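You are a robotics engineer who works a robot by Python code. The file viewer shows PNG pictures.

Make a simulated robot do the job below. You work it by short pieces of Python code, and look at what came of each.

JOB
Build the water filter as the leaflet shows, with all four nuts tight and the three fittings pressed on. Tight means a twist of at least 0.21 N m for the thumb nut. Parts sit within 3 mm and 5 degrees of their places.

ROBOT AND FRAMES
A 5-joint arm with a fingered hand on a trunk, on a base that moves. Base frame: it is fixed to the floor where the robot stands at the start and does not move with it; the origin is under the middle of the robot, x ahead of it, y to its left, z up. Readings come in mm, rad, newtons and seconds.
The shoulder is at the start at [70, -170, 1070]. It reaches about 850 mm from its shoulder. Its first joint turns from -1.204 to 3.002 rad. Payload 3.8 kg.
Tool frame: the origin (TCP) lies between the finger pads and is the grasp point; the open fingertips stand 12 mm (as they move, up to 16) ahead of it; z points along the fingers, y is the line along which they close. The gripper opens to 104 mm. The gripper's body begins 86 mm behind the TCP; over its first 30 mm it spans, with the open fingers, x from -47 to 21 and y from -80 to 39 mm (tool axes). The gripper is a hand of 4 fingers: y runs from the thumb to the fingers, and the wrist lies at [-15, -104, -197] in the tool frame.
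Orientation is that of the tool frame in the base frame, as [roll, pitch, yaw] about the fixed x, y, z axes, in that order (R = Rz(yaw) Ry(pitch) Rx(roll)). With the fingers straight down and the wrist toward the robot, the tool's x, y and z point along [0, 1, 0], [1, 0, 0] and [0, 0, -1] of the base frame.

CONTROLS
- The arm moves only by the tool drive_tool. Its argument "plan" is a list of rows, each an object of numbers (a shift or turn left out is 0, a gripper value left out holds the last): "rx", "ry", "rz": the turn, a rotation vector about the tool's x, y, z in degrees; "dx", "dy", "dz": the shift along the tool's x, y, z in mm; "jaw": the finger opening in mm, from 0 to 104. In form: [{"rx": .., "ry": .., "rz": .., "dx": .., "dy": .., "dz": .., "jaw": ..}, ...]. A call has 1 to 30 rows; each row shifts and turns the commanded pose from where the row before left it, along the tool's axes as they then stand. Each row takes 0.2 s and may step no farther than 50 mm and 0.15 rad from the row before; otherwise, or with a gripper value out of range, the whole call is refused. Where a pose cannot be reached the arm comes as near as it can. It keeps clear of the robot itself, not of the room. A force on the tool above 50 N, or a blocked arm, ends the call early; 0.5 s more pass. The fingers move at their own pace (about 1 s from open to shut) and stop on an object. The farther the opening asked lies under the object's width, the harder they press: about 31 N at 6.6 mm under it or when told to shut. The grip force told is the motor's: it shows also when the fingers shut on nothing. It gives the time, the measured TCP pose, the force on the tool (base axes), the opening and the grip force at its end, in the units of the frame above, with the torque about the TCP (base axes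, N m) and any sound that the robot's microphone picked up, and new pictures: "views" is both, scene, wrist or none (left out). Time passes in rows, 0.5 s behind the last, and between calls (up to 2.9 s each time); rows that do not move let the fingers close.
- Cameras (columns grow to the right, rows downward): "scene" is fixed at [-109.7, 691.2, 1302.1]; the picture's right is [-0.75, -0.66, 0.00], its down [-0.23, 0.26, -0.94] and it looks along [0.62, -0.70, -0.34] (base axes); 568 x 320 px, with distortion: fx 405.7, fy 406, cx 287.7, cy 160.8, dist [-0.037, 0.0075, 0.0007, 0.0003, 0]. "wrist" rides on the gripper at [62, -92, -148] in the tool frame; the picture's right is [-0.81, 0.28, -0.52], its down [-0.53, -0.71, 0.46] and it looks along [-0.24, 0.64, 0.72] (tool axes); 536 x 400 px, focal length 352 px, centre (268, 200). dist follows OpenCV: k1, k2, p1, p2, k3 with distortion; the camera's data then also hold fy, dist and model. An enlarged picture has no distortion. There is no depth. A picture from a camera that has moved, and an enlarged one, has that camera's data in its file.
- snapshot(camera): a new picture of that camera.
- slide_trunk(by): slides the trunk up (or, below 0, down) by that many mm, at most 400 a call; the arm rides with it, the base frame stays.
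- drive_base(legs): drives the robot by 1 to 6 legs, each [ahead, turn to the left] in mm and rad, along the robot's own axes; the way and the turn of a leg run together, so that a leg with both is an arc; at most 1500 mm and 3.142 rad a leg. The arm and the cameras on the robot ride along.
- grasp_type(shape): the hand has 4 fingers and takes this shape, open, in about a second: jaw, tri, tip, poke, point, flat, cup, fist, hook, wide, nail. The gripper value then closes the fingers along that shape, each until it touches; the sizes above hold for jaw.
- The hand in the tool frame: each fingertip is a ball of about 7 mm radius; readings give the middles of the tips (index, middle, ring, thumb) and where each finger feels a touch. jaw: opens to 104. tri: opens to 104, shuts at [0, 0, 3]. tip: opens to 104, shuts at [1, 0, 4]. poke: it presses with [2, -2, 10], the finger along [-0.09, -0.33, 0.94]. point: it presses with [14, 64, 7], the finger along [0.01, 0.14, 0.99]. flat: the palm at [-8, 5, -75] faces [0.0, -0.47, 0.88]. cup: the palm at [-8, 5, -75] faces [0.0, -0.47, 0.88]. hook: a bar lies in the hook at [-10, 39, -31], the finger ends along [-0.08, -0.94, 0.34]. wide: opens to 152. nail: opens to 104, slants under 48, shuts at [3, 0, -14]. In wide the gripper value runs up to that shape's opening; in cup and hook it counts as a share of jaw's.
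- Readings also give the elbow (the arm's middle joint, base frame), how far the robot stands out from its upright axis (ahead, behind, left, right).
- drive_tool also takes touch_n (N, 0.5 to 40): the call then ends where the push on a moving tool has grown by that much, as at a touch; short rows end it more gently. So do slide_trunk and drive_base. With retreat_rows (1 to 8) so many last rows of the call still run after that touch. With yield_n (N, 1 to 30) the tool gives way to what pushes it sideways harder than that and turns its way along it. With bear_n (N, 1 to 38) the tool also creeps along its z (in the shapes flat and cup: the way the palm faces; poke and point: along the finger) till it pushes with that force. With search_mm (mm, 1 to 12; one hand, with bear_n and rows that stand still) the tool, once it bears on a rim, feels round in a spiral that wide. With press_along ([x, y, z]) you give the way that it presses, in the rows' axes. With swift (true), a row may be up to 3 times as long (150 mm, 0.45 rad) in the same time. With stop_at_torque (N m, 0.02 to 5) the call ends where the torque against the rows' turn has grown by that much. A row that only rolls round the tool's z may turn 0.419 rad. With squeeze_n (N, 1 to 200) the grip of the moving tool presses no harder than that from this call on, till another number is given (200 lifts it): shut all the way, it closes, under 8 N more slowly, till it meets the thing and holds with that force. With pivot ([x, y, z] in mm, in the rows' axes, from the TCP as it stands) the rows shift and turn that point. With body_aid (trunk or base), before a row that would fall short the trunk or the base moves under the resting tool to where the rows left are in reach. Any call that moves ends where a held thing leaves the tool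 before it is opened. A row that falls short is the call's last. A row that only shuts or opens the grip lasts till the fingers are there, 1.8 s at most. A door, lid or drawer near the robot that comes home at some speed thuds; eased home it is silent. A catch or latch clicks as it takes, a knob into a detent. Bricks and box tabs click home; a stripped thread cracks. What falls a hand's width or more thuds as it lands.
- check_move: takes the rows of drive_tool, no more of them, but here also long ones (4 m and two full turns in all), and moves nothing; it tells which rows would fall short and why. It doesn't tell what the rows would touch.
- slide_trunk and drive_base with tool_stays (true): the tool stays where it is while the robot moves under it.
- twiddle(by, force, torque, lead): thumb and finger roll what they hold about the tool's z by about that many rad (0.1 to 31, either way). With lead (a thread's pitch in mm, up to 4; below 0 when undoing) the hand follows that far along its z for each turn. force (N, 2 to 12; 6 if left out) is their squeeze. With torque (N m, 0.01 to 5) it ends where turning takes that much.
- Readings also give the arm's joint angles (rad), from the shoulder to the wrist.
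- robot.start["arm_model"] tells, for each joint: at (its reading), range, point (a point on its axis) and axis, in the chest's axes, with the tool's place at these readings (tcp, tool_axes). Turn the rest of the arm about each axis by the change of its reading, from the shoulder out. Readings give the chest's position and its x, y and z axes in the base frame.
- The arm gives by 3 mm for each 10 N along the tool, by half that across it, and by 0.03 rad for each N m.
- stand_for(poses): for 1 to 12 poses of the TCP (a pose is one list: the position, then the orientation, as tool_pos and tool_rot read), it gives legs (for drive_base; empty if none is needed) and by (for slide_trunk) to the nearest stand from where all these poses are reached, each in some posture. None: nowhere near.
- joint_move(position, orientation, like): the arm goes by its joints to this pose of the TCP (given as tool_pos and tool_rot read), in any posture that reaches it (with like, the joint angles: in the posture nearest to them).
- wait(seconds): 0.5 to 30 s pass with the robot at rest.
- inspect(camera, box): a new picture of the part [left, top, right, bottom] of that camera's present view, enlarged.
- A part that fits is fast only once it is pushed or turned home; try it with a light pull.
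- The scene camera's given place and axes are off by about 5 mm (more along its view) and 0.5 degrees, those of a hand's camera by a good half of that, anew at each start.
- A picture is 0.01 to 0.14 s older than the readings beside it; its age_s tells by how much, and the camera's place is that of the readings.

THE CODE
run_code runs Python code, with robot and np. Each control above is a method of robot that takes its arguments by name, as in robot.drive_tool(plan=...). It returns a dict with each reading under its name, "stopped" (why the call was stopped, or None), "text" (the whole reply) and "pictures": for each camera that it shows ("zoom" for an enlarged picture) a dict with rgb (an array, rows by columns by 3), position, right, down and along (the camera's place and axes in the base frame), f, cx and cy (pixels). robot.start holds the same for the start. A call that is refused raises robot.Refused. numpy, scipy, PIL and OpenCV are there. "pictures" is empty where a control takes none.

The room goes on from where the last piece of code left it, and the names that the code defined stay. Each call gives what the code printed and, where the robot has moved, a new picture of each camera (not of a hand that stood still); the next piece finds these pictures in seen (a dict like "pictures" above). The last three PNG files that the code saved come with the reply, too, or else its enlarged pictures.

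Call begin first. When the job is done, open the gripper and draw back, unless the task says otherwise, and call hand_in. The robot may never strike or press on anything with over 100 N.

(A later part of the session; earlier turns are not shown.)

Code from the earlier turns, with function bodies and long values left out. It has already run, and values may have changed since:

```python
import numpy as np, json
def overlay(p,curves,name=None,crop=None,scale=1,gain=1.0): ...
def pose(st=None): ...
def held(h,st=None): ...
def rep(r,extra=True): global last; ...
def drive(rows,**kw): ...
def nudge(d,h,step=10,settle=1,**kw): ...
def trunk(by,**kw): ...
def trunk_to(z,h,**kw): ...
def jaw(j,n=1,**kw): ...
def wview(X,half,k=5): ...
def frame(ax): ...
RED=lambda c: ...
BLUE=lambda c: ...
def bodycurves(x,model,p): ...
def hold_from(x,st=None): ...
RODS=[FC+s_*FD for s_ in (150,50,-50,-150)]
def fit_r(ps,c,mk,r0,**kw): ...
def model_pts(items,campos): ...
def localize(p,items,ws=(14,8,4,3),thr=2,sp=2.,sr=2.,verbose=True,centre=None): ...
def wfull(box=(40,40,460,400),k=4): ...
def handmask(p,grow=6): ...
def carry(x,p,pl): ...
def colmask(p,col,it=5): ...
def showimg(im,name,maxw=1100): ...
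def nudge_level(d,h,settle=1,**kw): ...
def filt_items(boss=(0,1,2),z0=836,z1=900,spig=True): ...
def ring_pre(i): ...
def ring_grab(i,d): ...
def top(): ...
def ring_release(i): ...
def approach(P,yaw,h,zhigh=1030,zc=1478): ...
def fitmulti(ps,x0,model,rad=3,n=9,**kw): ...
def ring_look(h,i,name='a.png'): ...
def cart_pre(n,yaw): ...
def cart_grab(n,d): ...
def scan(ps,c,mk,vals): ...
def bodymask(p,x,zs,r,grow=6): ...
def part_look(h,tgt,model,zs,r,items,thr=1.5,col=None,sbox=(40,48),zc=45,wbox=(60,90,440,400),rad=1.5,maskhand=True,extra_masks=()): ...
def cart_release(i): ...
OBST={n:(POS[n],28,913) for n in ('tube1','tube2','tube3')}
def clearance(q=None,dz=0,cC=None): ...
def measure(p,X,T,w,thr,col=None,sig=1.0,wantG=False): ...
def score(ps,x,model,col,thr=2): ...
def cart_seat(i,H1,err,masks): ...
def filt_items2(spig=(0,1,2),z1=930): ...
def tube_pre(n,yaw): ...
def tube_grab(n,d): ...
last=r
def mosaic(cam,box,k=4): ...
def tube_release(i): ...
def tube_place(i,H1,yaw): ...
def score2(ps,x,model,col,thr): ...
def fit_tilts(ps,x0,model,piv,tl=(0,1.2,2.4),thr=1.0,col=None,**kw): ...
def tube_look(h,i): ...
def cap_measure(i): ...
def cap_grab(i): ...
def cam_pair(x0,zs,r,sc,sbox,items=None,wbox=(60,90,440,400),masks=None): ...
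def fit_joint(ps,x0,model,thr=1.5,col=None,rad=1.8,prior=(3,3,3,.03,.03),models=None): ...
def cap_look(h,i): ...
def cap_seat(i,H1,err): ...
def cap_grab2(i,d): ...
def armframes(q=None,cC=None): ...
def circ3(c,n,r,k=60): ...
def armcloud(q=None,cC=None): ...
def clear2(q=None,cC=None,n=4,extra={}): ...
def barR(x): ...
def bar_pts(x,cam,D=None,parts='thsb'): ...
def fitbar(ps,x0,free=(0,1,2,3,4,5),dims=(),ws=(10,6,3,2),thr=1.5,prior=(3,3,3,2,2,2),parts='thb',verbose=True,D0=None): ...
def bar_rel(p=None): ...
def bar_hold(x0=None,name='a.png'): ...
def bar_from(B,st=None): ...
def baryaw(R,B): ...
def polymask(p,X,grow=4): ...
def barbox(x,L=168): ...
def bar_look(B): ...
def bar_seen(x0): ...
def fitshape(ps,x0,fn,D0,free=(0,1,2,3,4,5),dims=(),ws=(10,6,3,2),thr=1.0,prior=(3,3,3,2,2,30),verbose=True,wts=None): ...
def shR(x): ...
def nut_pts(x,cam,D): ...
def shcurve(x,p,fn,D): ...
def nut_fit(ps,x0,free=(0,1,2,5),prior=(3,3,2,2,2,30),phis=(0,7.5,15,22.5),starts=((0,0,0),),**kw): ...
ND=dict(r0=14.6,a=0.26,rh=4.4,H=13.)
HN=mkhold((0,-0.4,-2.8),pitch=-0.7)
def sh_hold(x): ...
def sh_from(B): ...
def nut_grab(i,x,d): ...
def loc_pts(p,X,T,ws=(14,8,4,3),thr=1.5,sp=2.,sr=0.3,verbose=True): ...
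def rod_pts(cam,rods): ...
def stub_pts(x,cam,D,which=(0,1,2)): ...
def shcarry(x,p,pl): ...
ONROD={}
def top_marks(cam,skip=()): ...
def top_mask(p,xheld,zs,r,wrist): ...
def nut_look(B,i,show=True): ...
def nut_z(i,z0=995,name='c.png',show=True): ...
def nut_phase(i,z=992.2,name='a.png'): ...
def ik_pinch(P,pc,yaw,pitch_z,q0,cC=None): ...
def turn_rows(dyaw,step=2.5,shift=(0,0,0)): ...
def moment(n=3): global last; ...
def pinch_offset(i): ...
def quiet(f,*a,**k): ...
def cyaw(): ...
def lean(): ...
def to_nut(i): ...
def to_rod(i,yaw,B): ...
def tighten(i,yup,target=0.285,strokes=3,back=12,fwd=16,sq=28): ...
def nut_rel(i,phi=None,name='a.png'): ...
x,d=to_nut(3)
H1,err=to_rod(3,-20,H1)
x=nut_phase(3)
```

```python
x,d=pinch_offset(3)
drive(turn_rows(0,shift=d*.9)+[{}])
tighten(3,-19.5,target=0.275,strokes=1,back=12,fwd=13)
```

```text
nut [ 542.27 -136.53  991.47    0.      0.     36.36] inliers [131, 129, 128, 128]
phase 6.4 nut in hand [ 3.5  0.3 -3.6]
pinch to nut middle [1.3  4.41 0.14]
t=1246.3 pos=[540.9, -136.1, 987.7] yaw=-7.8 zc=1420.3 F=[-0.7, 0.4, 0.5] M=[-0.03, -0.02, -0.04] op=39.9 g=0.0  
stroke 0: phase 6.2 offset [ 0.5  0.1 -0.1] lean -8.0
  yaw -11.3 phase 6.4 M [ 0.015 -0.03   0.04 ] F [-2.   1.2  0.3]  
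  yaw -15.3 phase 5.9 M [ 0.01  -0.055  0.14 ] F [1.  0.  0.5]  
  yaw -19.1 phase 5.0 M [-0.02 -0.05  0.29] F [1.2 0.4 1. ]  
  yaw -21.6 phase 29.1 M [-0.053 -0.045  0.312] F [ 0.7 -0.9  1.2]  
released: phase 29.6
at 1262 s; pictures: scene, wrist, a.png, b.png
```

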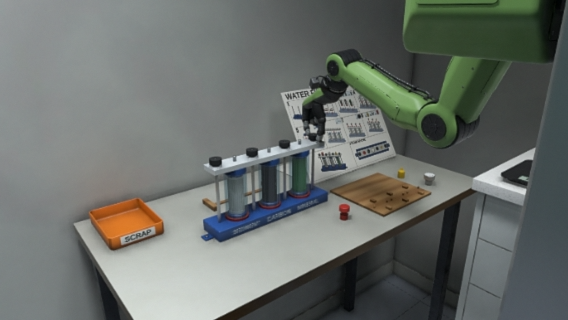

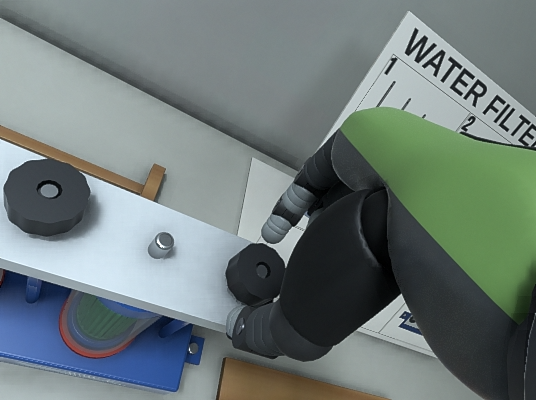

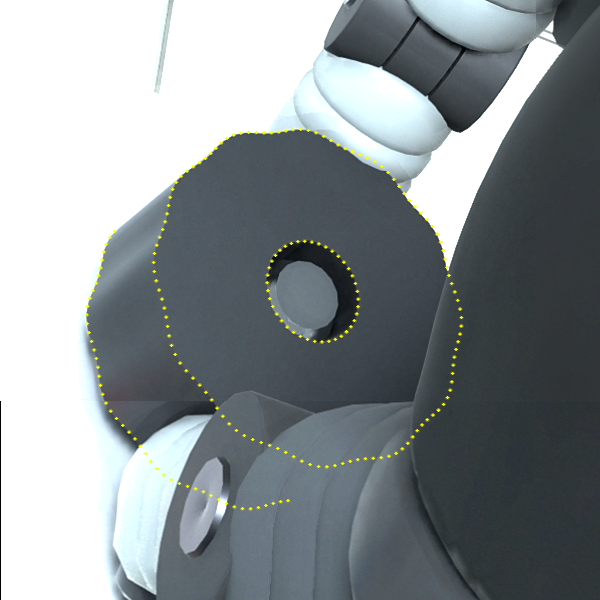

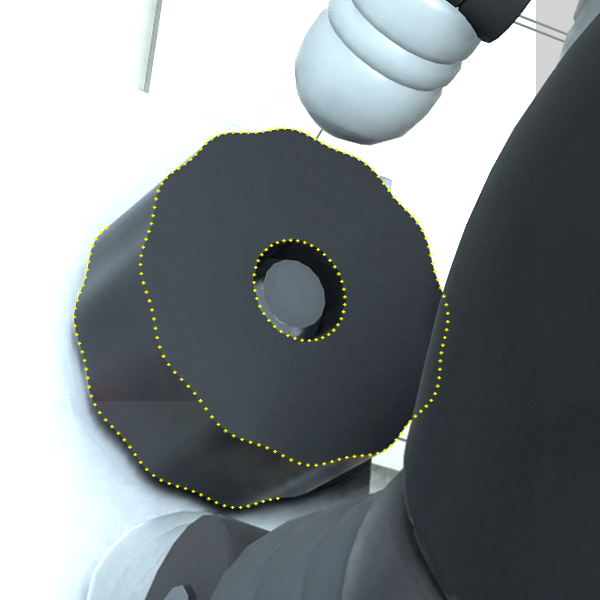

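```python
ONROD[3]=992.1; OBST['nut3']=(np.array(RODS[3]),15,993)
def onto_nut(i,yaw):
    quiet(jaw,48,n=1); quiet(trunk,40,touch_n=4)
    approach(RODS[i],yaw,HN,zhigh=1045)
    trunk_to(1018,HN,touch_n=3)
    x=nut_phase(i); d=x[:3]-held(HN); print(d); assert np.hypot(*d[:2])<5
    if np.hypot(*d[:2])>1: nudge([d[0],d[1],0],HN)
    r=trunk(d[2]+.3,touch_n=3); assert not r['stopped']
onto_nut(2,-12)
tighten(2,cyaw(),target=0.275,strokes=2,back=12,fwd=13)
```

```text
t=1266.5 pos=[541.8, -138.3, 1048.2] yaw=-19.6 zc=1477.1 F=[-0.4, -0.2, 0.3] M=[-0.01, 0.01, -0.04] op=47.4 g=0.0  
heading 3.4 [ 0.191  0.181  1.778 -1.336  0.294] 0.0
t=1269.7 pos=[594.7, -15.7, 1048.3] yaw=-7.2 zc=1477.4 F=[0.0, 0.0, 0.2] M=[0.0, 0.01, 0.02] op=47.4 g=0.1 {'mean force': [0.02, -0.21, -0.18]} 
  base [-1.1, 167.9, 0.062] heading 3.5
t=1270.7 pos=[557.3, -37.4, 1043.0] yaw=-12.1 zc=1477.4 F=[0.1, 0.2, -0.6] M=[0.02, 0.0, -0.01] op=47.6 g=0.1  
t=1272.9 pos=[557.4, -36.8, 1017.5] yaw=-12.1 zc=1451.6 F=[-0.4, 0.2, 0.1] M=[0.0, -0.02, -0.03] op=47.6 g=0.2  
nut [557.02 -37.45 992.01   0.     0.    15.28] inliers [147, 147, 147, 76]
phase 15.3 nut in hand [-0.8 -0.6 25.5]
[  0.055  -0.739 -28.281]
t=1275.3 pos=[556.6, -38.0, 988.1] yaw=-11.9 zc=1422.2 F=[-0.4, 0.5, 0.0] M=[0.03, 0.0, 0.0] op=47.6 g=0.1  
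stroke 0: phase 15.5 offset [ 0.6 -0.1  0.1] lean -8.0
  yaw -3.8 phase 15.2 M [-0.01  -0.005  0.05 ] F [-2.  -0.6  0.3]  
  yaw -7.8 phase 10.8 M [-0.025  0.     0.145] F [-0.6 -3.   0.7]  
  yaw -11.6 phase 7.2 M [-0.02   0.005  0.145] F [-0.6 -2.6  0.5]  
  yaw -15.7 phase 3.2 M [-0.04  0.03  0.16] F [-0.8 -1.1  0.6]  
  yaw -19.8 phase 29.6 M [0.   0.01 0.17] F [ 1.  -1.6  0.4]  
  yaw -23.5 phase 26.8 M [-0.03   0.02   0.175] F [ 0.  -0.8  0.6]  
  yaw -27.8 phase 22.3 M [-0.045  0.     0.19 ] F [0.8 1.3 0.7]  
stroke 1: phase 23.1 offset [0.1 0.1 0. ] lean -8.0
  yaw -3.6 phase 22.8 M [ 0.    -0.025  0.115] F [0.9 0.4 0.3]  
  yaw -7.6 phase 20.0 M [-0.005  0.005  0.23 ] F [-1.6 -1.  -0.1]  
  yaw -10.1 phase 15.8 M [-0.005  0.05   0.232] F [-1.3 -2.1  0.1]  
  yaw -12.6 phase 12.1 M [-0.015  0.008  0.24 ] F [-0.7 -2.8  1.4]  
  yaw -15.1 phase 11.1 M [-0.018  0.008  0.11 ] F [-2.  -5.8  1.5]  
  slipped
released: phase 11.4
at 1313 s; pictures: scene, wrist, a.png, b.png
```

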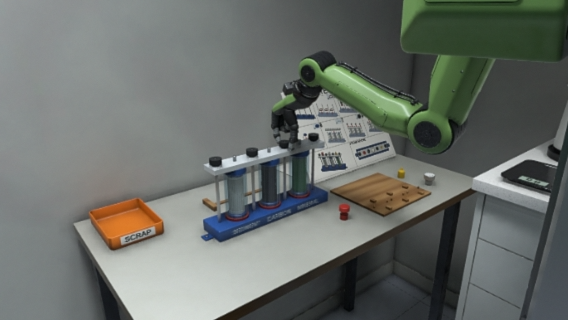

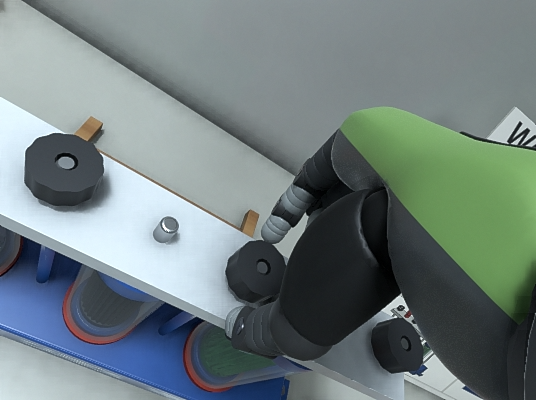

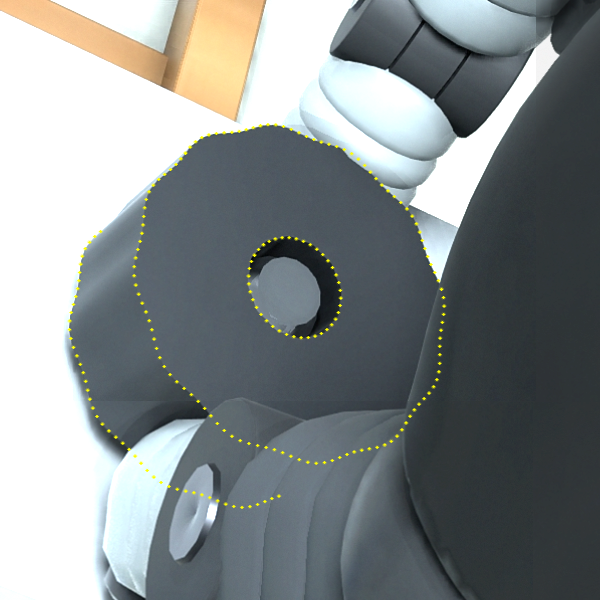

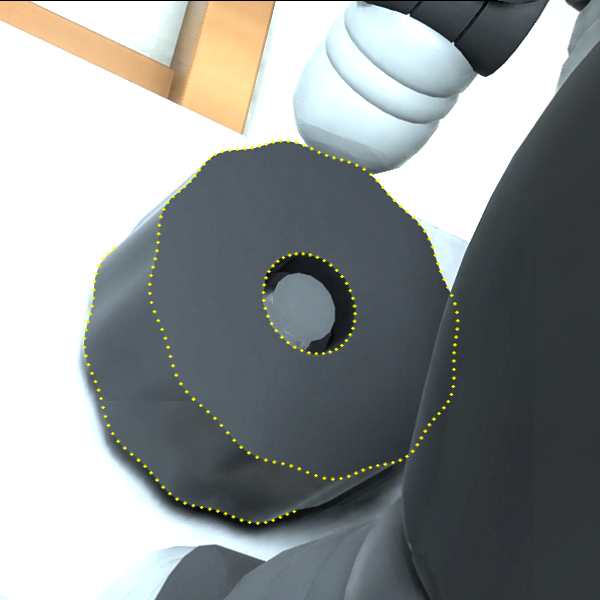

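```python
def tighten(i,yup,target=0.295,strokes=3,back=12,fwd=13,sq=28,hits_n=2):
    first=None
    for s_ in range(strokes):
        if last['opening']<38: quiet(jaw,42,n=2)
        quiet(drive,turn_rows(yup+back-cyaw(),step=4)+[{}])
        for k in range(3):
            x,d=quiet(pinch_offset,i); assert np.linalg.norm(d)<7,d
            if np.linalg.norm(d)<1.0: break
            quiet(drive,turn_rows(0,shift=d*.85)+[{}])
        print(f'rod {i} stroke {s_}: phase {x[5]%30:.1f} offset',d.round(1),'lean',round(lean(),1)); ph0=x[5]
        quiet(jaw,10,n=2,squeeze_n=8); quiet(jaw,10,n=2,squeeze_n=sq); M=np.zeros(3); F=np.zeros(3); done=False; top_=0; hits=0
        while cyaw()>yup-fwd:
            sh=np.clip(F/np.array([10,10,6]),-.6,.6)*(np.abs(F)>np.array([5,5,2]))
            r=quiet(drive,turn_rows(-4 if M[2]<target-0.12 else -2,step=2,shift=sh)+[{}])
            M,F=moment(3 if M[2]<target-0.15 else 5); x=quiet(nut_phase,i); mv=(ph0-x[5]+3)%30-3
            ex={k:v for k,v in r.items() if 'sound' in k or 'hear' in k}
            print(f'  yaw {cyaw():.1f} moved {mv:.1f} Mz {M[2]:.3f} F',F.round(1),r['stopped'] or '',ex or '')
            top_=max(top_,M[2]); hits+=M[2]>target
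            if hits>=hits_n or M[2]>target+0.025: done=True; break
            if np.linalg.norm(F)>14 or r['stopped'] or ex: done=None; break
            if top_>0.2 and M[2]<top_-0.09: print('  slipped'); break
        quiet(jaw,42,n=2)
        if done or done is None: break
    x=quiet(nut_phase,i,name='b.png'); print('released: phase',round(x[5]%30,1))
    quiet(drive,turn_rows(yup-cyaw(),step=4)+[{}])
    return done
tighten(2,-12,strokes=4)
```

```text
rod 2 stroke 0: phase 11.5 offset [ 0.1  0.5 -0.1] lean -8.1
  yaw -3.9 moved -2.7 Mz 0.020 F [0.3 0.1 0.7]  
  yaw -7.6 moved 0.5 Mz 0.173 F [-1.8 -0.9  0.1]  
  yaw -11.6 moved 2.5 Mz 0.272 F [-1.1 -3.1  0.5]  
  yaw -13.7 moved 7.1 Mz 0.290 F [-1.3 -2.9  0.9]  
  yaw -15.7 moved 8.5 Mz 0.280 F [ 0.5 -3.4 -0. ]  
  yaw -17.7 moved 8.6 Mz 0.282 F [-0.2 -2.1  0.9]  
  yaw -19.6 moved 8.5 Mz 0.268 F [-0.5 -1.2  0.7]  
  yaw -21.4 moved 10.5 Mz 0.296 F [-0.7 -2.3  0.6]  
  yaw -23.4 moved 13.1 Mz 0.330 F [-0.6 -2.7  0.1]  
released: phase 29.0
at 1347 s; pictures: scene, wrist, a.png, b.png
```

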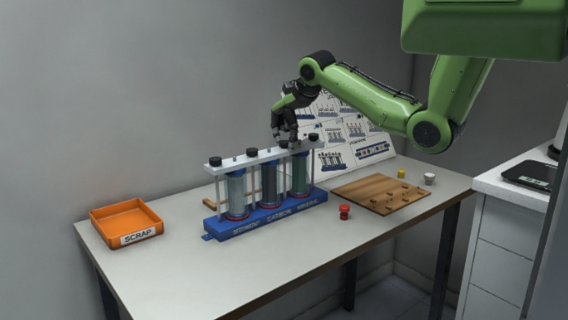

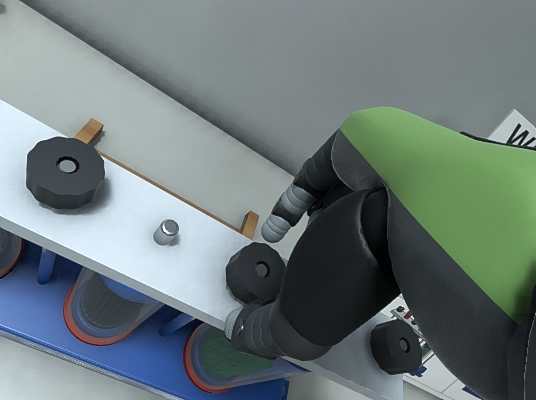

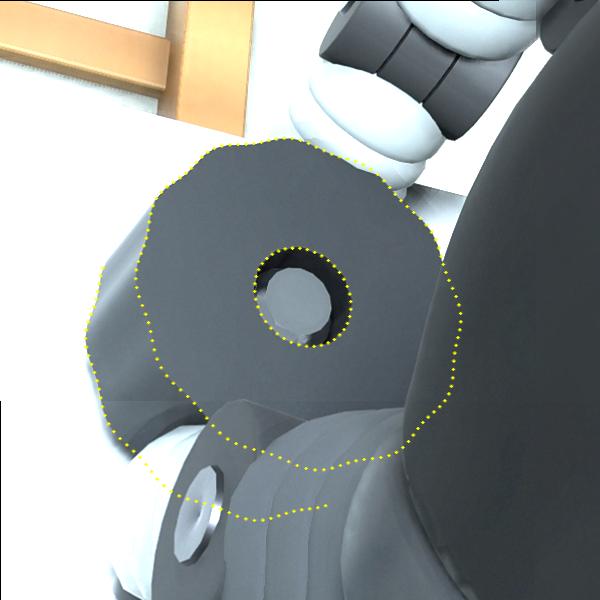

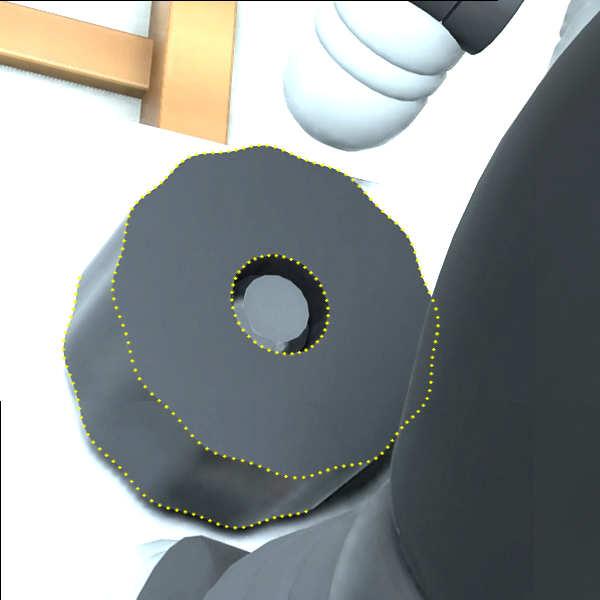

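```python
onto_nut(1,-9)
tighten(1,cyaw(),strokes=5)
```

```text
t=1351.9 pos=[557.0, -38.9, 1045.9] yaw=-12.1 zc=1476.5 F=[-0.3, 0.5, 0.3] M=[0.0, 0.01, -0.02] op=46.1 g=0.1  
heading 21.3 [ 0.064  0.358  1.893 -1.396  0.61 ] 0.0
t=1355.2 pos=[593.6, 140.0, 1045.6] yaw=5.7 zc=1475.9 F=[0.9, 0.4, 0.6] M=[0.0, 0.01, -0.02] op=46.1 g=0.0 {'mean force': [-0.14, 0.09, 0.2]} 
  base [1.2, 170.5, 0.372] heading 21.2
t=1356.7 pos=[573.3, 62.1, 1042.4] yaw=-8.8 zc=1475.9 F=[0.0, -0.7, 0.1] M=[0.02, 0.03, -0.01] op=46.1 g=0.0  
t=1358.8 pos=[573.0, 61.3, 1015.9] yaw=-8.7 zc=1451.8 F=[0.1, 0.3, -0.6] M=[-0.02, -0.03, 0.0] op=46.1 g=0.2  
nut [573.39  59.75 991.4    0.     0.     8.31] inliers [138, 138, 138, 72]
phase 8.3 nut in hand [-1.5  0.3 24.5]
[  0.817  -1.611 -27.292]
t=1359.3 pos=[574.6, 61.0, 1014.6] yaw=-9.2 zc=1452.0 F=[0.3, -0.4, 0.2] M=[-0.01, 0.03, 0.05] op=46.1 g=0.2  
t=1361.5 pos=[574.5, 60.3, 989.0] yaw=-9.2 zc=1424.7 F=[0.6, -0.3, -0.2] M=[0.01, 0.01, 0.0] op=46.1 g=0.1  
rod 1 stroke 0: phase 8.2 offset [-0.8  0.1  0.5] lean -7.3
  yaw -1.5 moved -0.2 Mz -0.003 F [-0.7  1.4  0.1]  
  yaw -5.1 moved -0.2 Mz 0.080 F [ 0.  -0.5  0.2]  
  yaw -9.0 moved 1.8 Mz 0.153 F [ 2.2 -0.9  0.8]  
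  yaw -13.0 moved 6.7 Mz 0.184 F [ 1.1 -2.4  1.4]  
  yaw -14.9 moved 8.2 Mz 0.190 F [ 0.2 -2.   0.2]  
  yaw -17.0 moved 10.6 Mz 0.202 F [ 0.7 -2.2  0.9]  
  yaw -19.0 moved 13.6 Mz 0.184 F [ 0.7 -1.2  0.1]  
  yaw -21.0 moved 13.7 Mz 0.178 F [ 0.2 -0.7  0.6]  
  yaw -23.0 moved 13.8 Mz 0.198 F [2.4 0.1 1.3]  
rod 1 stroke 1: phase 25.1 offset [-0.3 -0.1  0.9] lean -7.5
  yaw -1.0 moved 0.6 Mz 0.080 F [-0.7 -1.  -0. ]  
  yaw -4.8 moved 4.9 Mz 0.213 F [-0.2 -3.5  0. ]  
  yaw -6.8 moved 8.1 Mz 0.260 F [-0.1 -4.9 -1. ]  
  yaw -8.8 moved 8.3 Mz 0.240 F [ 0.  -3.4  0.1]  
  yaw -10.8 moved 9.8 Mz 0.268 F [-0.  -4.6  0. ]  
  yaw -12.9 moved 11.7 Mz 0.266 F [ 0.5 -4.3 -0. ]  
  yaw -14.9 moved 15.6 Mz 0.292 F [-1.2 -4.9  0.1]  
  yaw -16.5 moved 15.9 Mz 0.288 F [ 0.3 -4.6 -0.5]  
  yaw -18.6 moved 17.2 Mz 0.290 F [-1.6 -3.9  0.1]  
  yaw -20.7 moved 18.8 Mz 0.310 F [-2.  -3.4 -0.1]  
  yaw -22.6 moved 20.4 Mz 0.334 F [-1.6 -3.   0. ]  
released: phase 5.3
at 1433 s; pictures: scene, wrist, a.png, b.png
```

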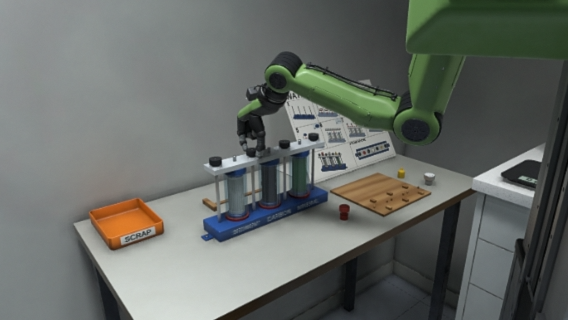

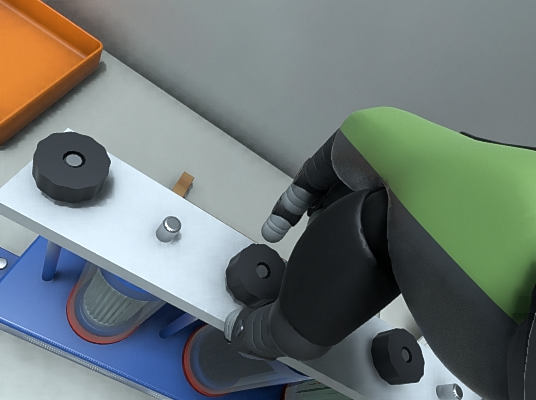

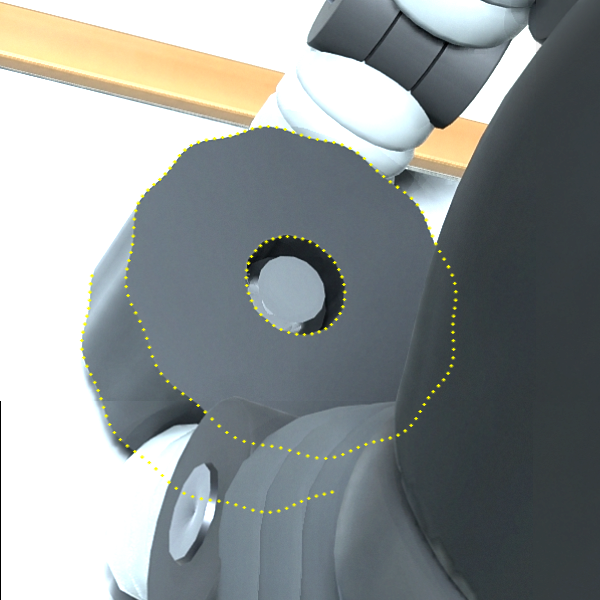

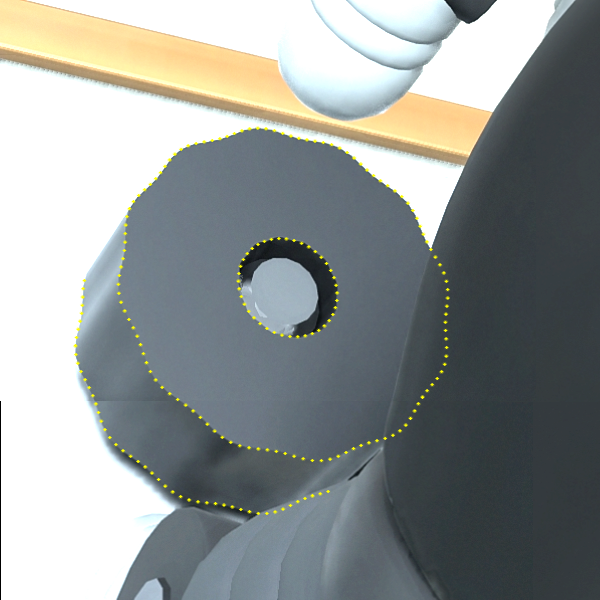

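```python
onto_nut(0,-5)
tighten(0,cyaw(),strokes=5)
```

```text
t=1437.9 pos=[574.2, 59.5, 1042.5] yaw=-9.3 zc=1476.3 F=[-0.3, 0.1, -0.5] M=[-0.02, 0.01, 0.01] op=46.2 g=0.1  
heading 35.9 [ 0.012  0.465  1.911 -1.442  0.824] 0.0
t=1440.9 pos=[583.7, 207.4, 1042.9] yaw=5.2 zc=1476.3 F=[0.5, -0.2, 0.3] M=[-0.01, 0.01, 0.01] op=46.2 g=0.1 {'mean force': [-0.22, -0.17, -0.03]} 
  base [3.8, 169.5, 0.62] heading 35.6
t=1442.0 pos=[586.9, 159.3, 1043.5] yaw=-4.9 zc=1476.3 F=[-0.4, -0.8, -0.8] M=[-0.01, 0.02, -0.02] op=46.2 g=0.1  
t=1444.3 pos=[588.6, 158.5, 1015.5] yaw=-4.9 zc=1447.4 F=[0.4, -0.4, 0.5] M=[-0.02, -0.02, -0.03] op=46.2 g=0.1  
nut [589.92 158.65 991.31   0.     0.    -1.86] inliers [150, 149, 96, 88]
phase 28.1 nut in hand [ 0.2  0.9 24.2]
[  1.764   0.116 -26.982]
t=1444.8 pos=[589.8, 158.7, 1016.0] yaw=-4.9 zc=1447.5 F=[0.3, 0.4, 0.3] M=[-0.02, 0.02, 0.06] op=46.2 g=0.1  
t=1447.1 pos=[589.6, 159.5, 989.9] yaw=-4.9 zc=1420.9 F=[-0.2, -0.1, 0.0] M=[-0.01, -0.01, 0.0] op=46.2 g=0.0  
rod 0 stroke 0: phase 28.2 offset [0.1 0.4 0.6] lean -7.5
  yaw 3.0 moved 0.0 Mz 0.120 F [-0.7  0.1 -0. ]  
  yaw -1.0 moved 0.4 Mz 0.107 F [-0.2 -3.4  0.1]  
  yaw -4.7 moved 0.3 Mz 0.143 F [-0.4 -3.7 -0.1]  
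  yaw -8.7 moved 0.3 Mz 0.227 F [-1.3 -4.8  0.2]  
  yaw -10.6 moved 25.2 Mz 0.246 F [-1.4 -6.   0.1]  
  yaw -12.6 moved 0.9 Mz 0.300 F [-1.1 -7.2  0.4]  
  yaw -14.5 moved 1.6 Mz 0.386 F [-2.3 -7.4  0.2]  
released: phase 27.2
at 1474 s; pictures: scene, wrist, a.png, b.png
```

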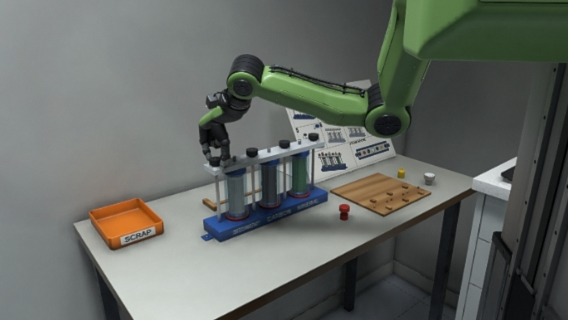

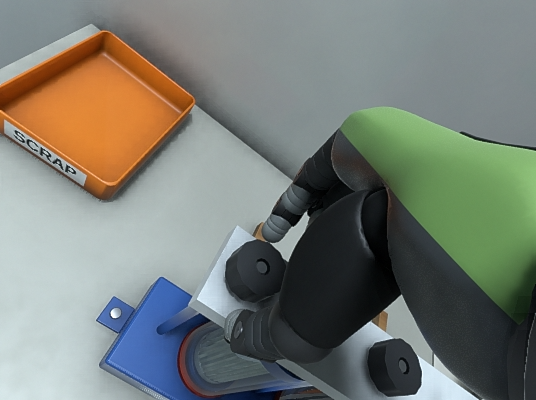

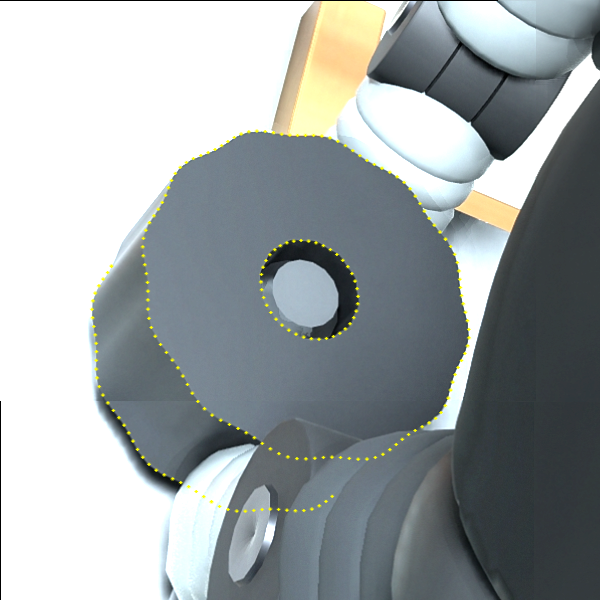

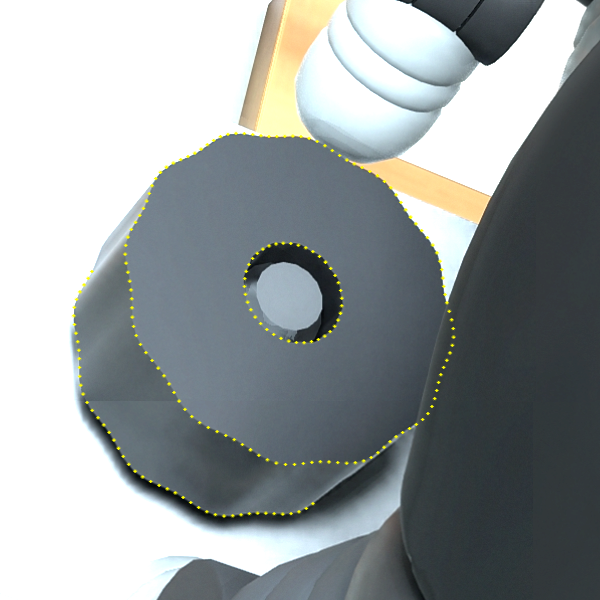

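```python
xs_=np.array([150,50,-50,-150.])
def simseq(a,seq,verbose=False):
    C=1/3+np.outer(xs_,xs_)/20000; d=np.full(4,-1e3); found=[]
    def solve(d):
        act=d>-1e2
        for it in range(6):
            F=np.zeros(4); F[act]=np.linalg.solve(np.eye(act.sum())+a*C[np.ix_(act,act)],d[act])
            if (F>=-1e-9).all(): break
            act=act&(F>0)
        return F
    for i,T in seq:
        found.append(solve(d)[i] if (d>-1e2).any() else 0)
        if found[-1]<T:
            lo,hi=-2,20
            for _ in range(50):
                d[i]=(lo+hi)/2
                if solve(d)[i]<T: lo=d[i]
                else: hi=d[i]
        if verbose: print(i,T,'found',round(found[-1],3),'->',solve(d).round(3))
    return found
SEQ=[(2,.28),(1,.295),(0,.30),(3,.31),(2,.31),(1,.32),(0,.38)]
for a in (0.3,0.5,0.8,1.2,2,3): print(a,np.round(simseq(a,SEQ)[4:],3),'seen: 0.135 0.15 0.37')
```

```text
0.3 [0.213 0.23  0.337] seen: 0.135 0.15 0.37
0.5 [0.18  0.189 0.341] seen: 0.135 0.15 0.37
0.8 [0.143 0.133 0.336] seen: 0.135 0.15 0.37
1.2 [0.107 0.07  0.319] seen: 0.135 0.15 0.37
2 [0.066 0.    0.28 ] seen: 0.135 0.15 0.37
3 [0.025 0.    0.237] seen: 0.135 0.15 0.37
at 1474 s; pictures: none, as the robot has not moved
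```

```python
for a in (0.6,0.75,0.9):
    print('a',a); simseq(a,SEQ+[(3,.30),(2,.30),(1,.30),(0,.28),(3,.28),(2,.28)],True)
```

```text
a 0.6
2 0.28 found 0 -> [0.   0.   0.28 0.  ]
1 0.295 found 0.0 -> [0.    0.295 0.251 0.   ]
0 0.3 found 0.0 -> [0.3   0.193 0.267 0.   ]
3 0.31 found 0.0 -> [0.38  0.183 0.166 0.31 ]
2 0.31 found 0.166 -> [0.376 0.169 0.31  0.276]
1 0.32 found 0.169 -> [0.341 0.32  0.296 0.273]
0 0.38 found 0.341 -> [0.38  0.307 0.294 0.283]
3 0.3 found 0.283 -> [0.384 0.307 0.289 0.3  ]
2 0.3 found 0.289 -> [0.384 0.306 0.3   0.297]
1 0.3 found 0.306 -> [0.384 0.306 0.3   0.297]
0 0.28 found 0.384 -> [0.384 0.306 0.3   0.297]
3 0.28 found 0.297 -> [0.384 0.306 0.3   0.297]
2 0.28 found 0.3 -> [0.384 0.306 0.3   0.297]
a 0.75
2 0.28 found 0 -> [0.   0.   0.28 0.  ]
1 0.295 found 0.0 -> [0.    0.295 0.246 0.   ]
0 0.3 found 0.0 -> [0.3   0.174 0.267 0.   ]
3 0.31 found 0.0 -> [0.39  0.159 0.148 0.31 ]
2 0.31 found 0.148 -> [0.385 0.142 0.31  0.267]
1 0.32 found 0.142 -> [0.337 0.32  0.29  0.261]
0 0.38 found 0.337 -> [0.38  0.304 0.288 0.274]
3 0.3 found 0.274 -> [0.388 0.302 0.278 0.3  ]
2 0.3 found 0.278 -> [0.387 0.3   0.3   0.294]
1 0.3 found 0.3 -> [0.387 0.3   0.3   0.294]
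0 0.28 found 0.387 -> [0.387 0.3   0.3   0.294]
3 0.28 found 0.294 -> [0.387 0.3   0.3   0.294]
2 0.28 found 0.3 -> [0.387 0.3   0.3   0.294]
a 0.9
2 0.28 found 0 -> [0.   0.   0.28 0.  ]
1 0.295 found 0.0 -> [0.    0.295 0.241 0.   ]
0 0.3 found 0.0 -> [0.3   0.156 0.267 0.   ]
3 0.31 found 0.0 -> [0.398 0.138 0.132 0.31 ]
2 0.31 found 0.132 -> [0.391 0.116 0.31  0.259]
1 0.32 found 0.116 -> [0.332 0.32  0.285 0.251]
0 0.38 found 0.332 -> [0.38  0.299 0.282 0.266]
3 0.3 found 0.266 -> [0.391 0.297 0.267 0.3  ]
2 0.3 found 0.267 -> [0.39  0.293 0.3   0.291]
1 0.3 found 0.293 -> [0.388 0.3   0.299 0.29 ]
0 0.28 found 0.388 -> [0.388 0.3   0.299 0.29 ]
3 0.28 found 0.29 -> [0.388 0.3   0.299 0.29 ]
2 0.28 found 0.299 -> [0.388 0.3   0.299 0.29 ]
at 1474 s; pictures: none, as the robot has not moved
```

```python
onto_nut(3,-20)
tighten(3,cyaw(),target=0.285,strokes=3)
```

```text
t=1478.3 pos=[589.2, 157.8, 1046.6] yaw=-4.7 zc=1478.1 F=[-0.2, -0.4, -0.3] M=[0.06, 0.0, -0.01] op=47.3 g=0.0  
heading -8.6 [ 0.294  0.129  1.643 -1.291  0.203] 0.0
t=1482.3 pos=[423.5, -240.9, 1045.9] yaw=-48.0 zc=1478.0 F=[0.2, 0.3, 0.3] M=[0.02, -0.02, -0.03] op=47.3 g=0.1 {'mean force': [-0.21, -0.07, 0.09]} 
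  base [2.2, 172.9, -0.128] heading -7.6
t=1484.3 pos=[539.6, -137.3, 1044.3] yaw=-21.0 zc=1478.0 F=[0.8, -0.8, 0.6] M=[-0.02, 0.01, 0.02] op=47.3 g=0.1  
t=1486.6 pos=[538.3, -136.9, 1014.1] yaw=-21.0 zc=1449.9 F=[0.6, -0.6, -0.4] M=[-0.03, 0.01, 0.0] op=47.3 g=0.0  
nut [ 540.46 -136.89  990.65    0.      0.     -0.31] inliers [149, 149, 149, 148]
phase 29.7 nut in hand [ 0.8  1.8 23.5]
[  2.56   -0.141 -26.243]
t=1487.5 pos=[541.2, -137.4, 1014.3] yaw=-21.0 zc=1450.0 F=[-0.2, 0.1, -0.4] M=[-0.01, 0.04, -0.05] op=47.3 g=0.0  
t=1489.6 pos=[541.5, -136.4, 990.3] yaw=-21.0 zc=1426.5 F=[0.2, 0.1, 0.7] M=[0.0, 0.04, 0.01] op=47.3 g=0.0  
rod 3 stroke 0: phase 0.0 offset [ 2.1 -3.5 -5.2] lean -7.7
  yaw -12.6 moved 0.4 Mz 0.030 F [ 1.3  1.9 -0. ]  
  yaw -16.5 moved 0.7 Mz 0.117 F [1.5 0.3 0. ]  
  yaw -20.3 moved 2.2 Mz 0.240 F [ 1.8 -0.8  0. ]  
  yaw -22.4 moved 6.7 Mz 0.250 F [ 1.1 -1.9  0.8]  
  yaw -24.5 moved 7.6 Mz 0.220 F [ 3.  -0.4 -0.1]  
  yaw -26.5 moved 7.7 Mz 0.250 F [ 3.2 -0.1  0.1]  
  yaw -28.7 moved 8.1 Mz 0.276 F [ 3.1 -0.3 -0.1]  
  yaw -30.4 moved 12.7 Mz 0.268 F [0.7 1.2 0.1]  
  yaw -32.4 moved 13.0 Mz 0.266 F [ 3.   1.9 -0.2]  
  yaw -34.4 moved 13.9 Mz 0.290 F [ 3.   2.8 -0.1]  
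rod 3 stroke 1: phase 16.7 offset [-0.6 -0.6 -0. ] lean -7.6
  yaw -13.0 moved 0.1 Mz 0.140 F [ 0.8 -0.8  0.5]  
  yaw -17.2 moved 0.5 Mz 0.122 F [ 0.9  4.2 -0.5]  
  yaw -21.1 moved 0.3 Mz 0.150 F [1.2 5.2 0. ]  
  yaw -24.9 moved 0.7 Mz 0.230 F [2.4 3.9 0. ]  
  yaw -27.0 moved 0.6 Mz 0.170 F [ 1.   1.1 -0.1]  
  yaw -28.9 moved 0.6 Mz 0.188 F [ 0.6  3.4 -0.1]  
  yaw -30.9 moved 0.6 Mz 0.208 F [0.2 3.2 0. ]  
  yaw -32.8 moved 0.6 Mz 0.256 F [-0.1  2.4  0.1]  
  yaw -34.7 moved 2.5 Mz 0.304 F [0.3 0.8 0.4]  
rod 3 stroke 2: phase 14.9 offset [ 0.3 -0.4  0.1] lean -7.8
  yaw -12.4 moved 0.6 Mz 0.137 F [-0.1  1.4  0.4]  
  yaw -16.6 moved 0.7 Mz 0.164 F [-2.4 -5.1  1.1]  
  yaw -20.7 moved 0.8 Mz 0.220 F [-2.7 -4.6  1.1]  
  yaw -22.6 moved 0.8 Mz 0.222 F [-2.4 -4.7  0. ]  
  yaw -24.5 moved 1.2 Mz 0.282 F [-3.3 -5.5  1.2]  
  yaw -26.7 moved 0.8 Mz 0.184 F [-3.7 -2.6  1.2]  
  slipped
released: phase 14.4
at 1590 s; pictures: scene, wrist, a.png, b.png
```

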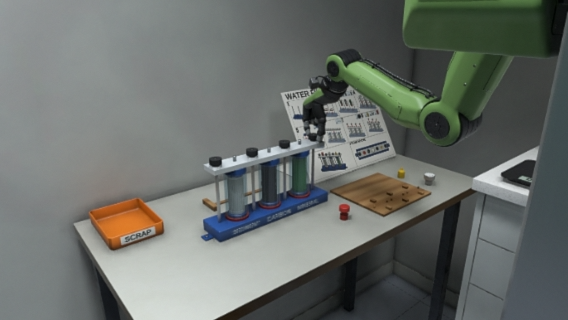

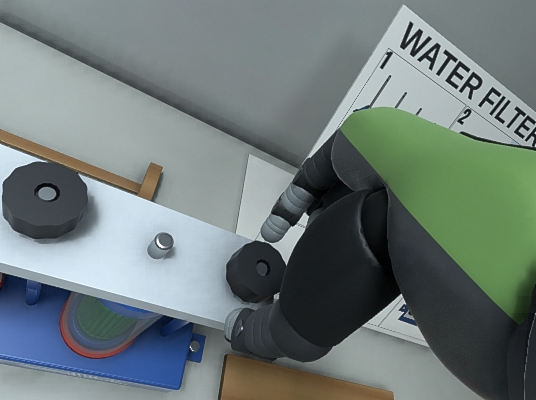

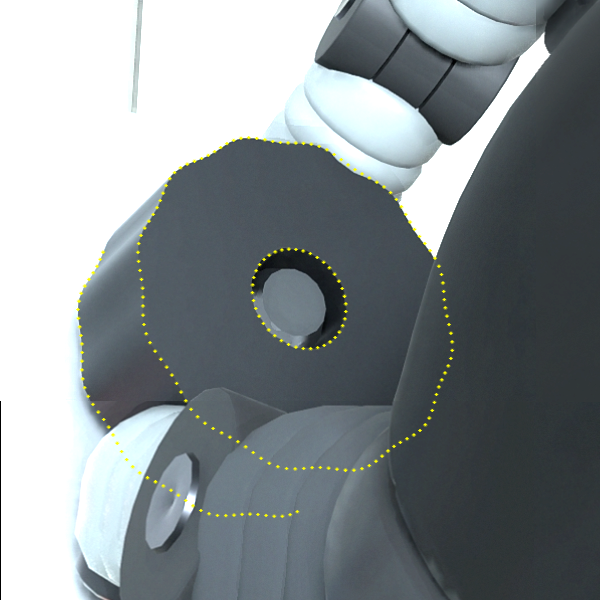

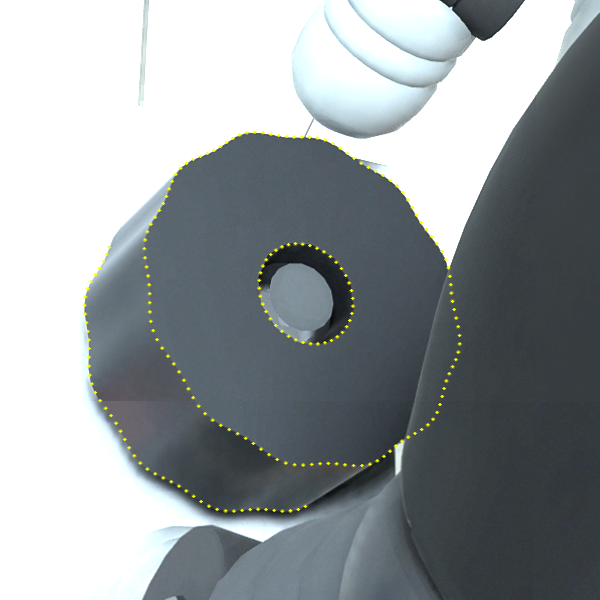

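```python
def nut_phase(i,z=992.2,name='a.png'):
    p=wview([*RODS[i],z-5],50,6); p['mask']=handmask(p)
    x=nut_fit([p],np.r_[RODS[i],z,0,0,0],free=(0,1,2,5),prior=(2,2,.2,2,2,30),ws=(14,8,4,2),thr=0.7,phis=(0,10,20),starts=((0,0,0),(1.2,0,0),(-1.2,0,0),(0,1.2,0),(0,-1.2,0)))
    print('phase',round(x[5]%30,1),'nut in hand',(pose()[1].T@(x[:3]-pose()[0])).round(1)); showimg(overlay(p,[shcurve(x,p,nut_pts,ND)],gain=2.0),name,600); return x
onto_nut(2,-12)
tighten(2,cyaw(),target=0.28,strokes=2)
```

```text
t=1594.6 pos=[540.0, -136.9, 1043.6] yaw=-21.3 zc=1477.0 F=[0.4, -0.7, 0.0] M=[-0.03, -0.01, -0.04] op=47.1 g=0.1  
heading 3.0 [ 0.193  0.176  1.776 -1.335  0.286] 0.0
t=1597.7 pos=[589.0, -30.2, 1042.8] yaw=-10.6 zc=1476.9 F=[0.2, 1.1, 0.2] M=[0.0, -0.01, 0.01] op=47.1 g=0.1 {'mean force': [-0.26, 0.13, -0.04]} 
  base [3.1, 168.3, 0.052] heading 3.2
t=1598.7 pos=[557.0, -39.6, 1042.6] yaw=-12.1 zc=1476.9 F=[-0.1, 0.6, 0.4] M=[0.0, 0.0, -0.03] op=47.1 g=0.0  
t=1600.9 pos=[556.9, -40.7, 1016.2] yaw=-12.2 zc=1452.0 F=[-0.2, 0.2, 0.1] M=[0.0, 0.0, 0.0] op=47.1 g=0.0  
nut [557.35 -38.32 991.57   0.     0.    -0.84] inliers [154, 153, 153, 152, 152, 152]
phase 29.2 nut in hand [ 2.4 -0.4 24.6]
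[  0.869   2.288 -27.422]
t=1601.4 pos=[556.3, -38.7, 1015.7] yaw=-11.6 zc=1452.0 F=[-0.2, -0.6, 0.4] M=[0.01, -0.04, 0.03] op=47.1 g=0.1  
t=1603.7 pos=[556.6, -39.2, 989.0] yaw=-11.6 zc=1422.9 F=[-0.2, -0.1, 0.2] M=[0.0, 0.01, 0.0] op=47.1 g=0.0  
rod 2 stroke 0: phase 29.2 offset [ 0.3 -0.3 -0.4] lean -8.0
  yaw -3.4 moved 0.3 Mz 0.073 F [1.1 0.1 0.5]  
  yaw -7.2 moved 0.6 Mz 0.163 F [ 2.2  2.9 -0.2]  
  yaw -9.0 moved 0.5 Mz 0.230 F [ 3.1  3.3 -0.1]  
  yaw -11.2 moved 0.7 Mz 0.246 F [ 2.2  3.6 -0. ]  
  yaw -13.5 moved 0.8 Mz 0.196 F [1.5 2.2 0. ]  
  yaw -15.4 moved 0.9 Mz 0.214 F [ 1.6  2.4 -0.2]  
  yaw -17.3 moved 0.8 Mz 0.204 F [ 1.9  2.7 -0. ]  
  yaw -19.1 moved 0.8 Mz 0.240 F [2.3 3.1 0.1]  
  yaw -21.2 moved 2.9 Mz 0.272 F [ 2.3  2.  -0.1]  
  yaw -23.3 moved 3.0 Mz 0.292 F [ 2.4  2.8 -0.1]  
  yaw -24.7 moved 5.5 Mz 0.306 F [2.1 2.1 0.1]  
released: phase 24.2
at 1643 s; pictures: scene, wrist, a.png, b.png
```

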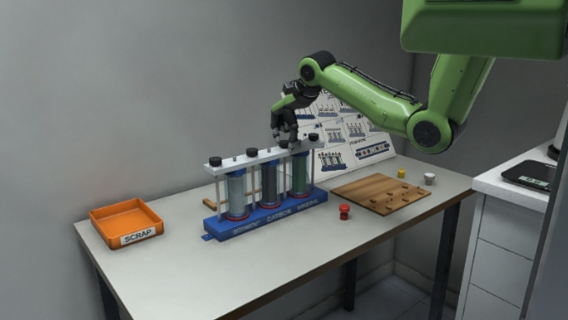

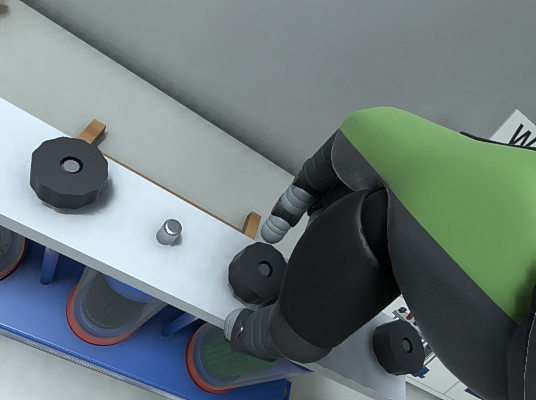

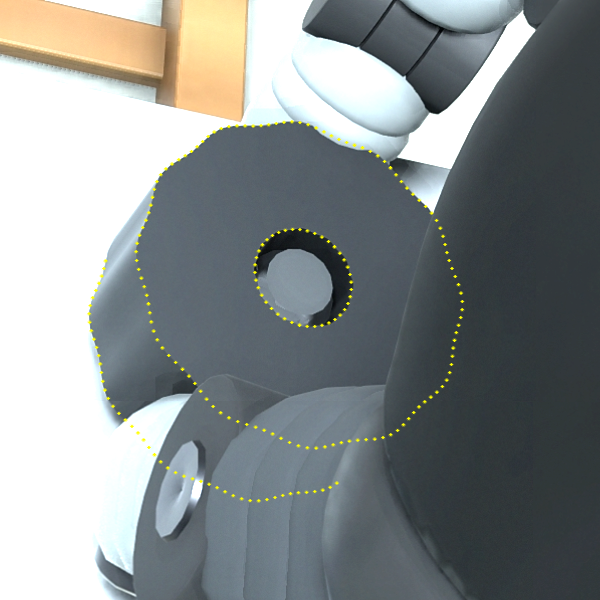

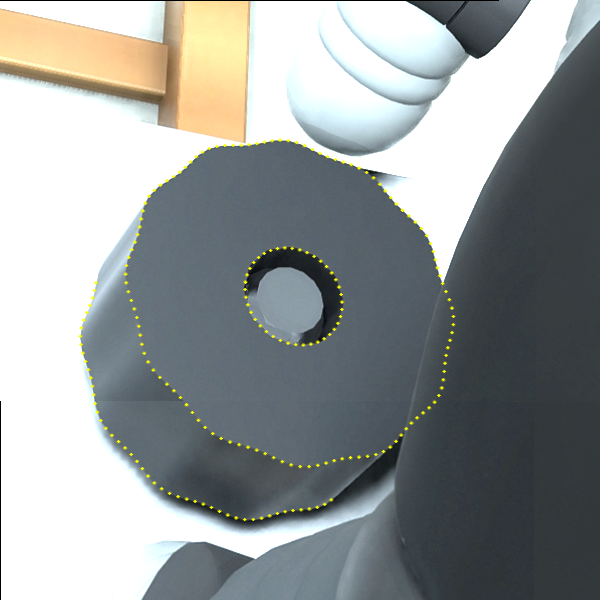

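```python
onto_nut(1,-9)
tighten(1,cyaw(),target=0.27,strokes=2)
```

```text
t=1647.8 pos=[556.0, -38.3, 1044.1] yaw=-11.9 zc=1474.9 F=[0.1, -0.4, 1.0] M=[0.02, -0.01, 0.02] op=48.0 g=0.1  
heading 21.5 [ 0.056  0.362  1.901 -1.399  0.618] 0.0
t=1651.0 pos=[593.6, 150.3, 1044.0] yaw=6.7 zc=1474.9 F=[-0.3, -0.2, 0.8] M=[0.01, -0.03, 0.05] op=47.7 g=0.0 {'mean force': [0.04, -0.03, -0.09]} 
  base [4.4, 167.4, 0.381] heading 21.8
t=1652.4 pos=[572.1, 61.5, 1044.3] yaw=-9.9 zc=1475.3 F=[-0.2, 0.1, 0.2] M=[-0.03, 0.01, 0.0] op=47.7 g=0.0  
t=1654.8 pos=[572.2, 61.2, 1016.6] yaw=-9.9 zc=1446.9 F=[-0.1, 0.3, 0.2] M=[-0.03, -0.04, 0.02] op=47.7 g=0.0  
nut [572.93  60.98 992.21   0.     0.     5.39] inliers [145, 143, 143, 143, 142, 142]
phase 5.4 nut in hand [-0.2  0.5 24.4]
[  1.162  -0.286 -27.185]
t=1655.4 pos=[572.8, 59.7, 1016.6] yaw=-9.9 zc=1447.0 F=[0.9, 0.9, 0.1] M=[0.0, 0.02, -0.01] op=47.7 g=0.0  
t=1657.8 pos=[572.7, 60.6, 987.9] yaw=-9.9 zc=1419.3 F=[-0.7, 0.3, -1.6] M=[-0.03, 0.02, -0.01] op=47.7 g=0.1  
rod 1 stroke 0: phase 5.4 offset [ 0.5 -0.2  0.3] lean -7.7
  yaw -1.3 moved -0.4 Mz 0.010 F [-0.5  0.2 -0. ]  
  yaw -5.3 moved -0.1 Mz 0.073 F [-1.4  1.4 -0.2]  
  yaw -9.3 moved 0.2 Mz 0.167 F [0.4 0.5 0.5]  
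  yaw -11.1 moved 0.6 Mz 0.274 F [-0.4 -0.2 -0.8]  
  yaw -13.2 moved 1.4 Mz 0.320 F [-0.4 -0.2 -0.8]  
released: phase 5.0
at 1678 s; pictures: scene, wrist, a.png, b.png
```

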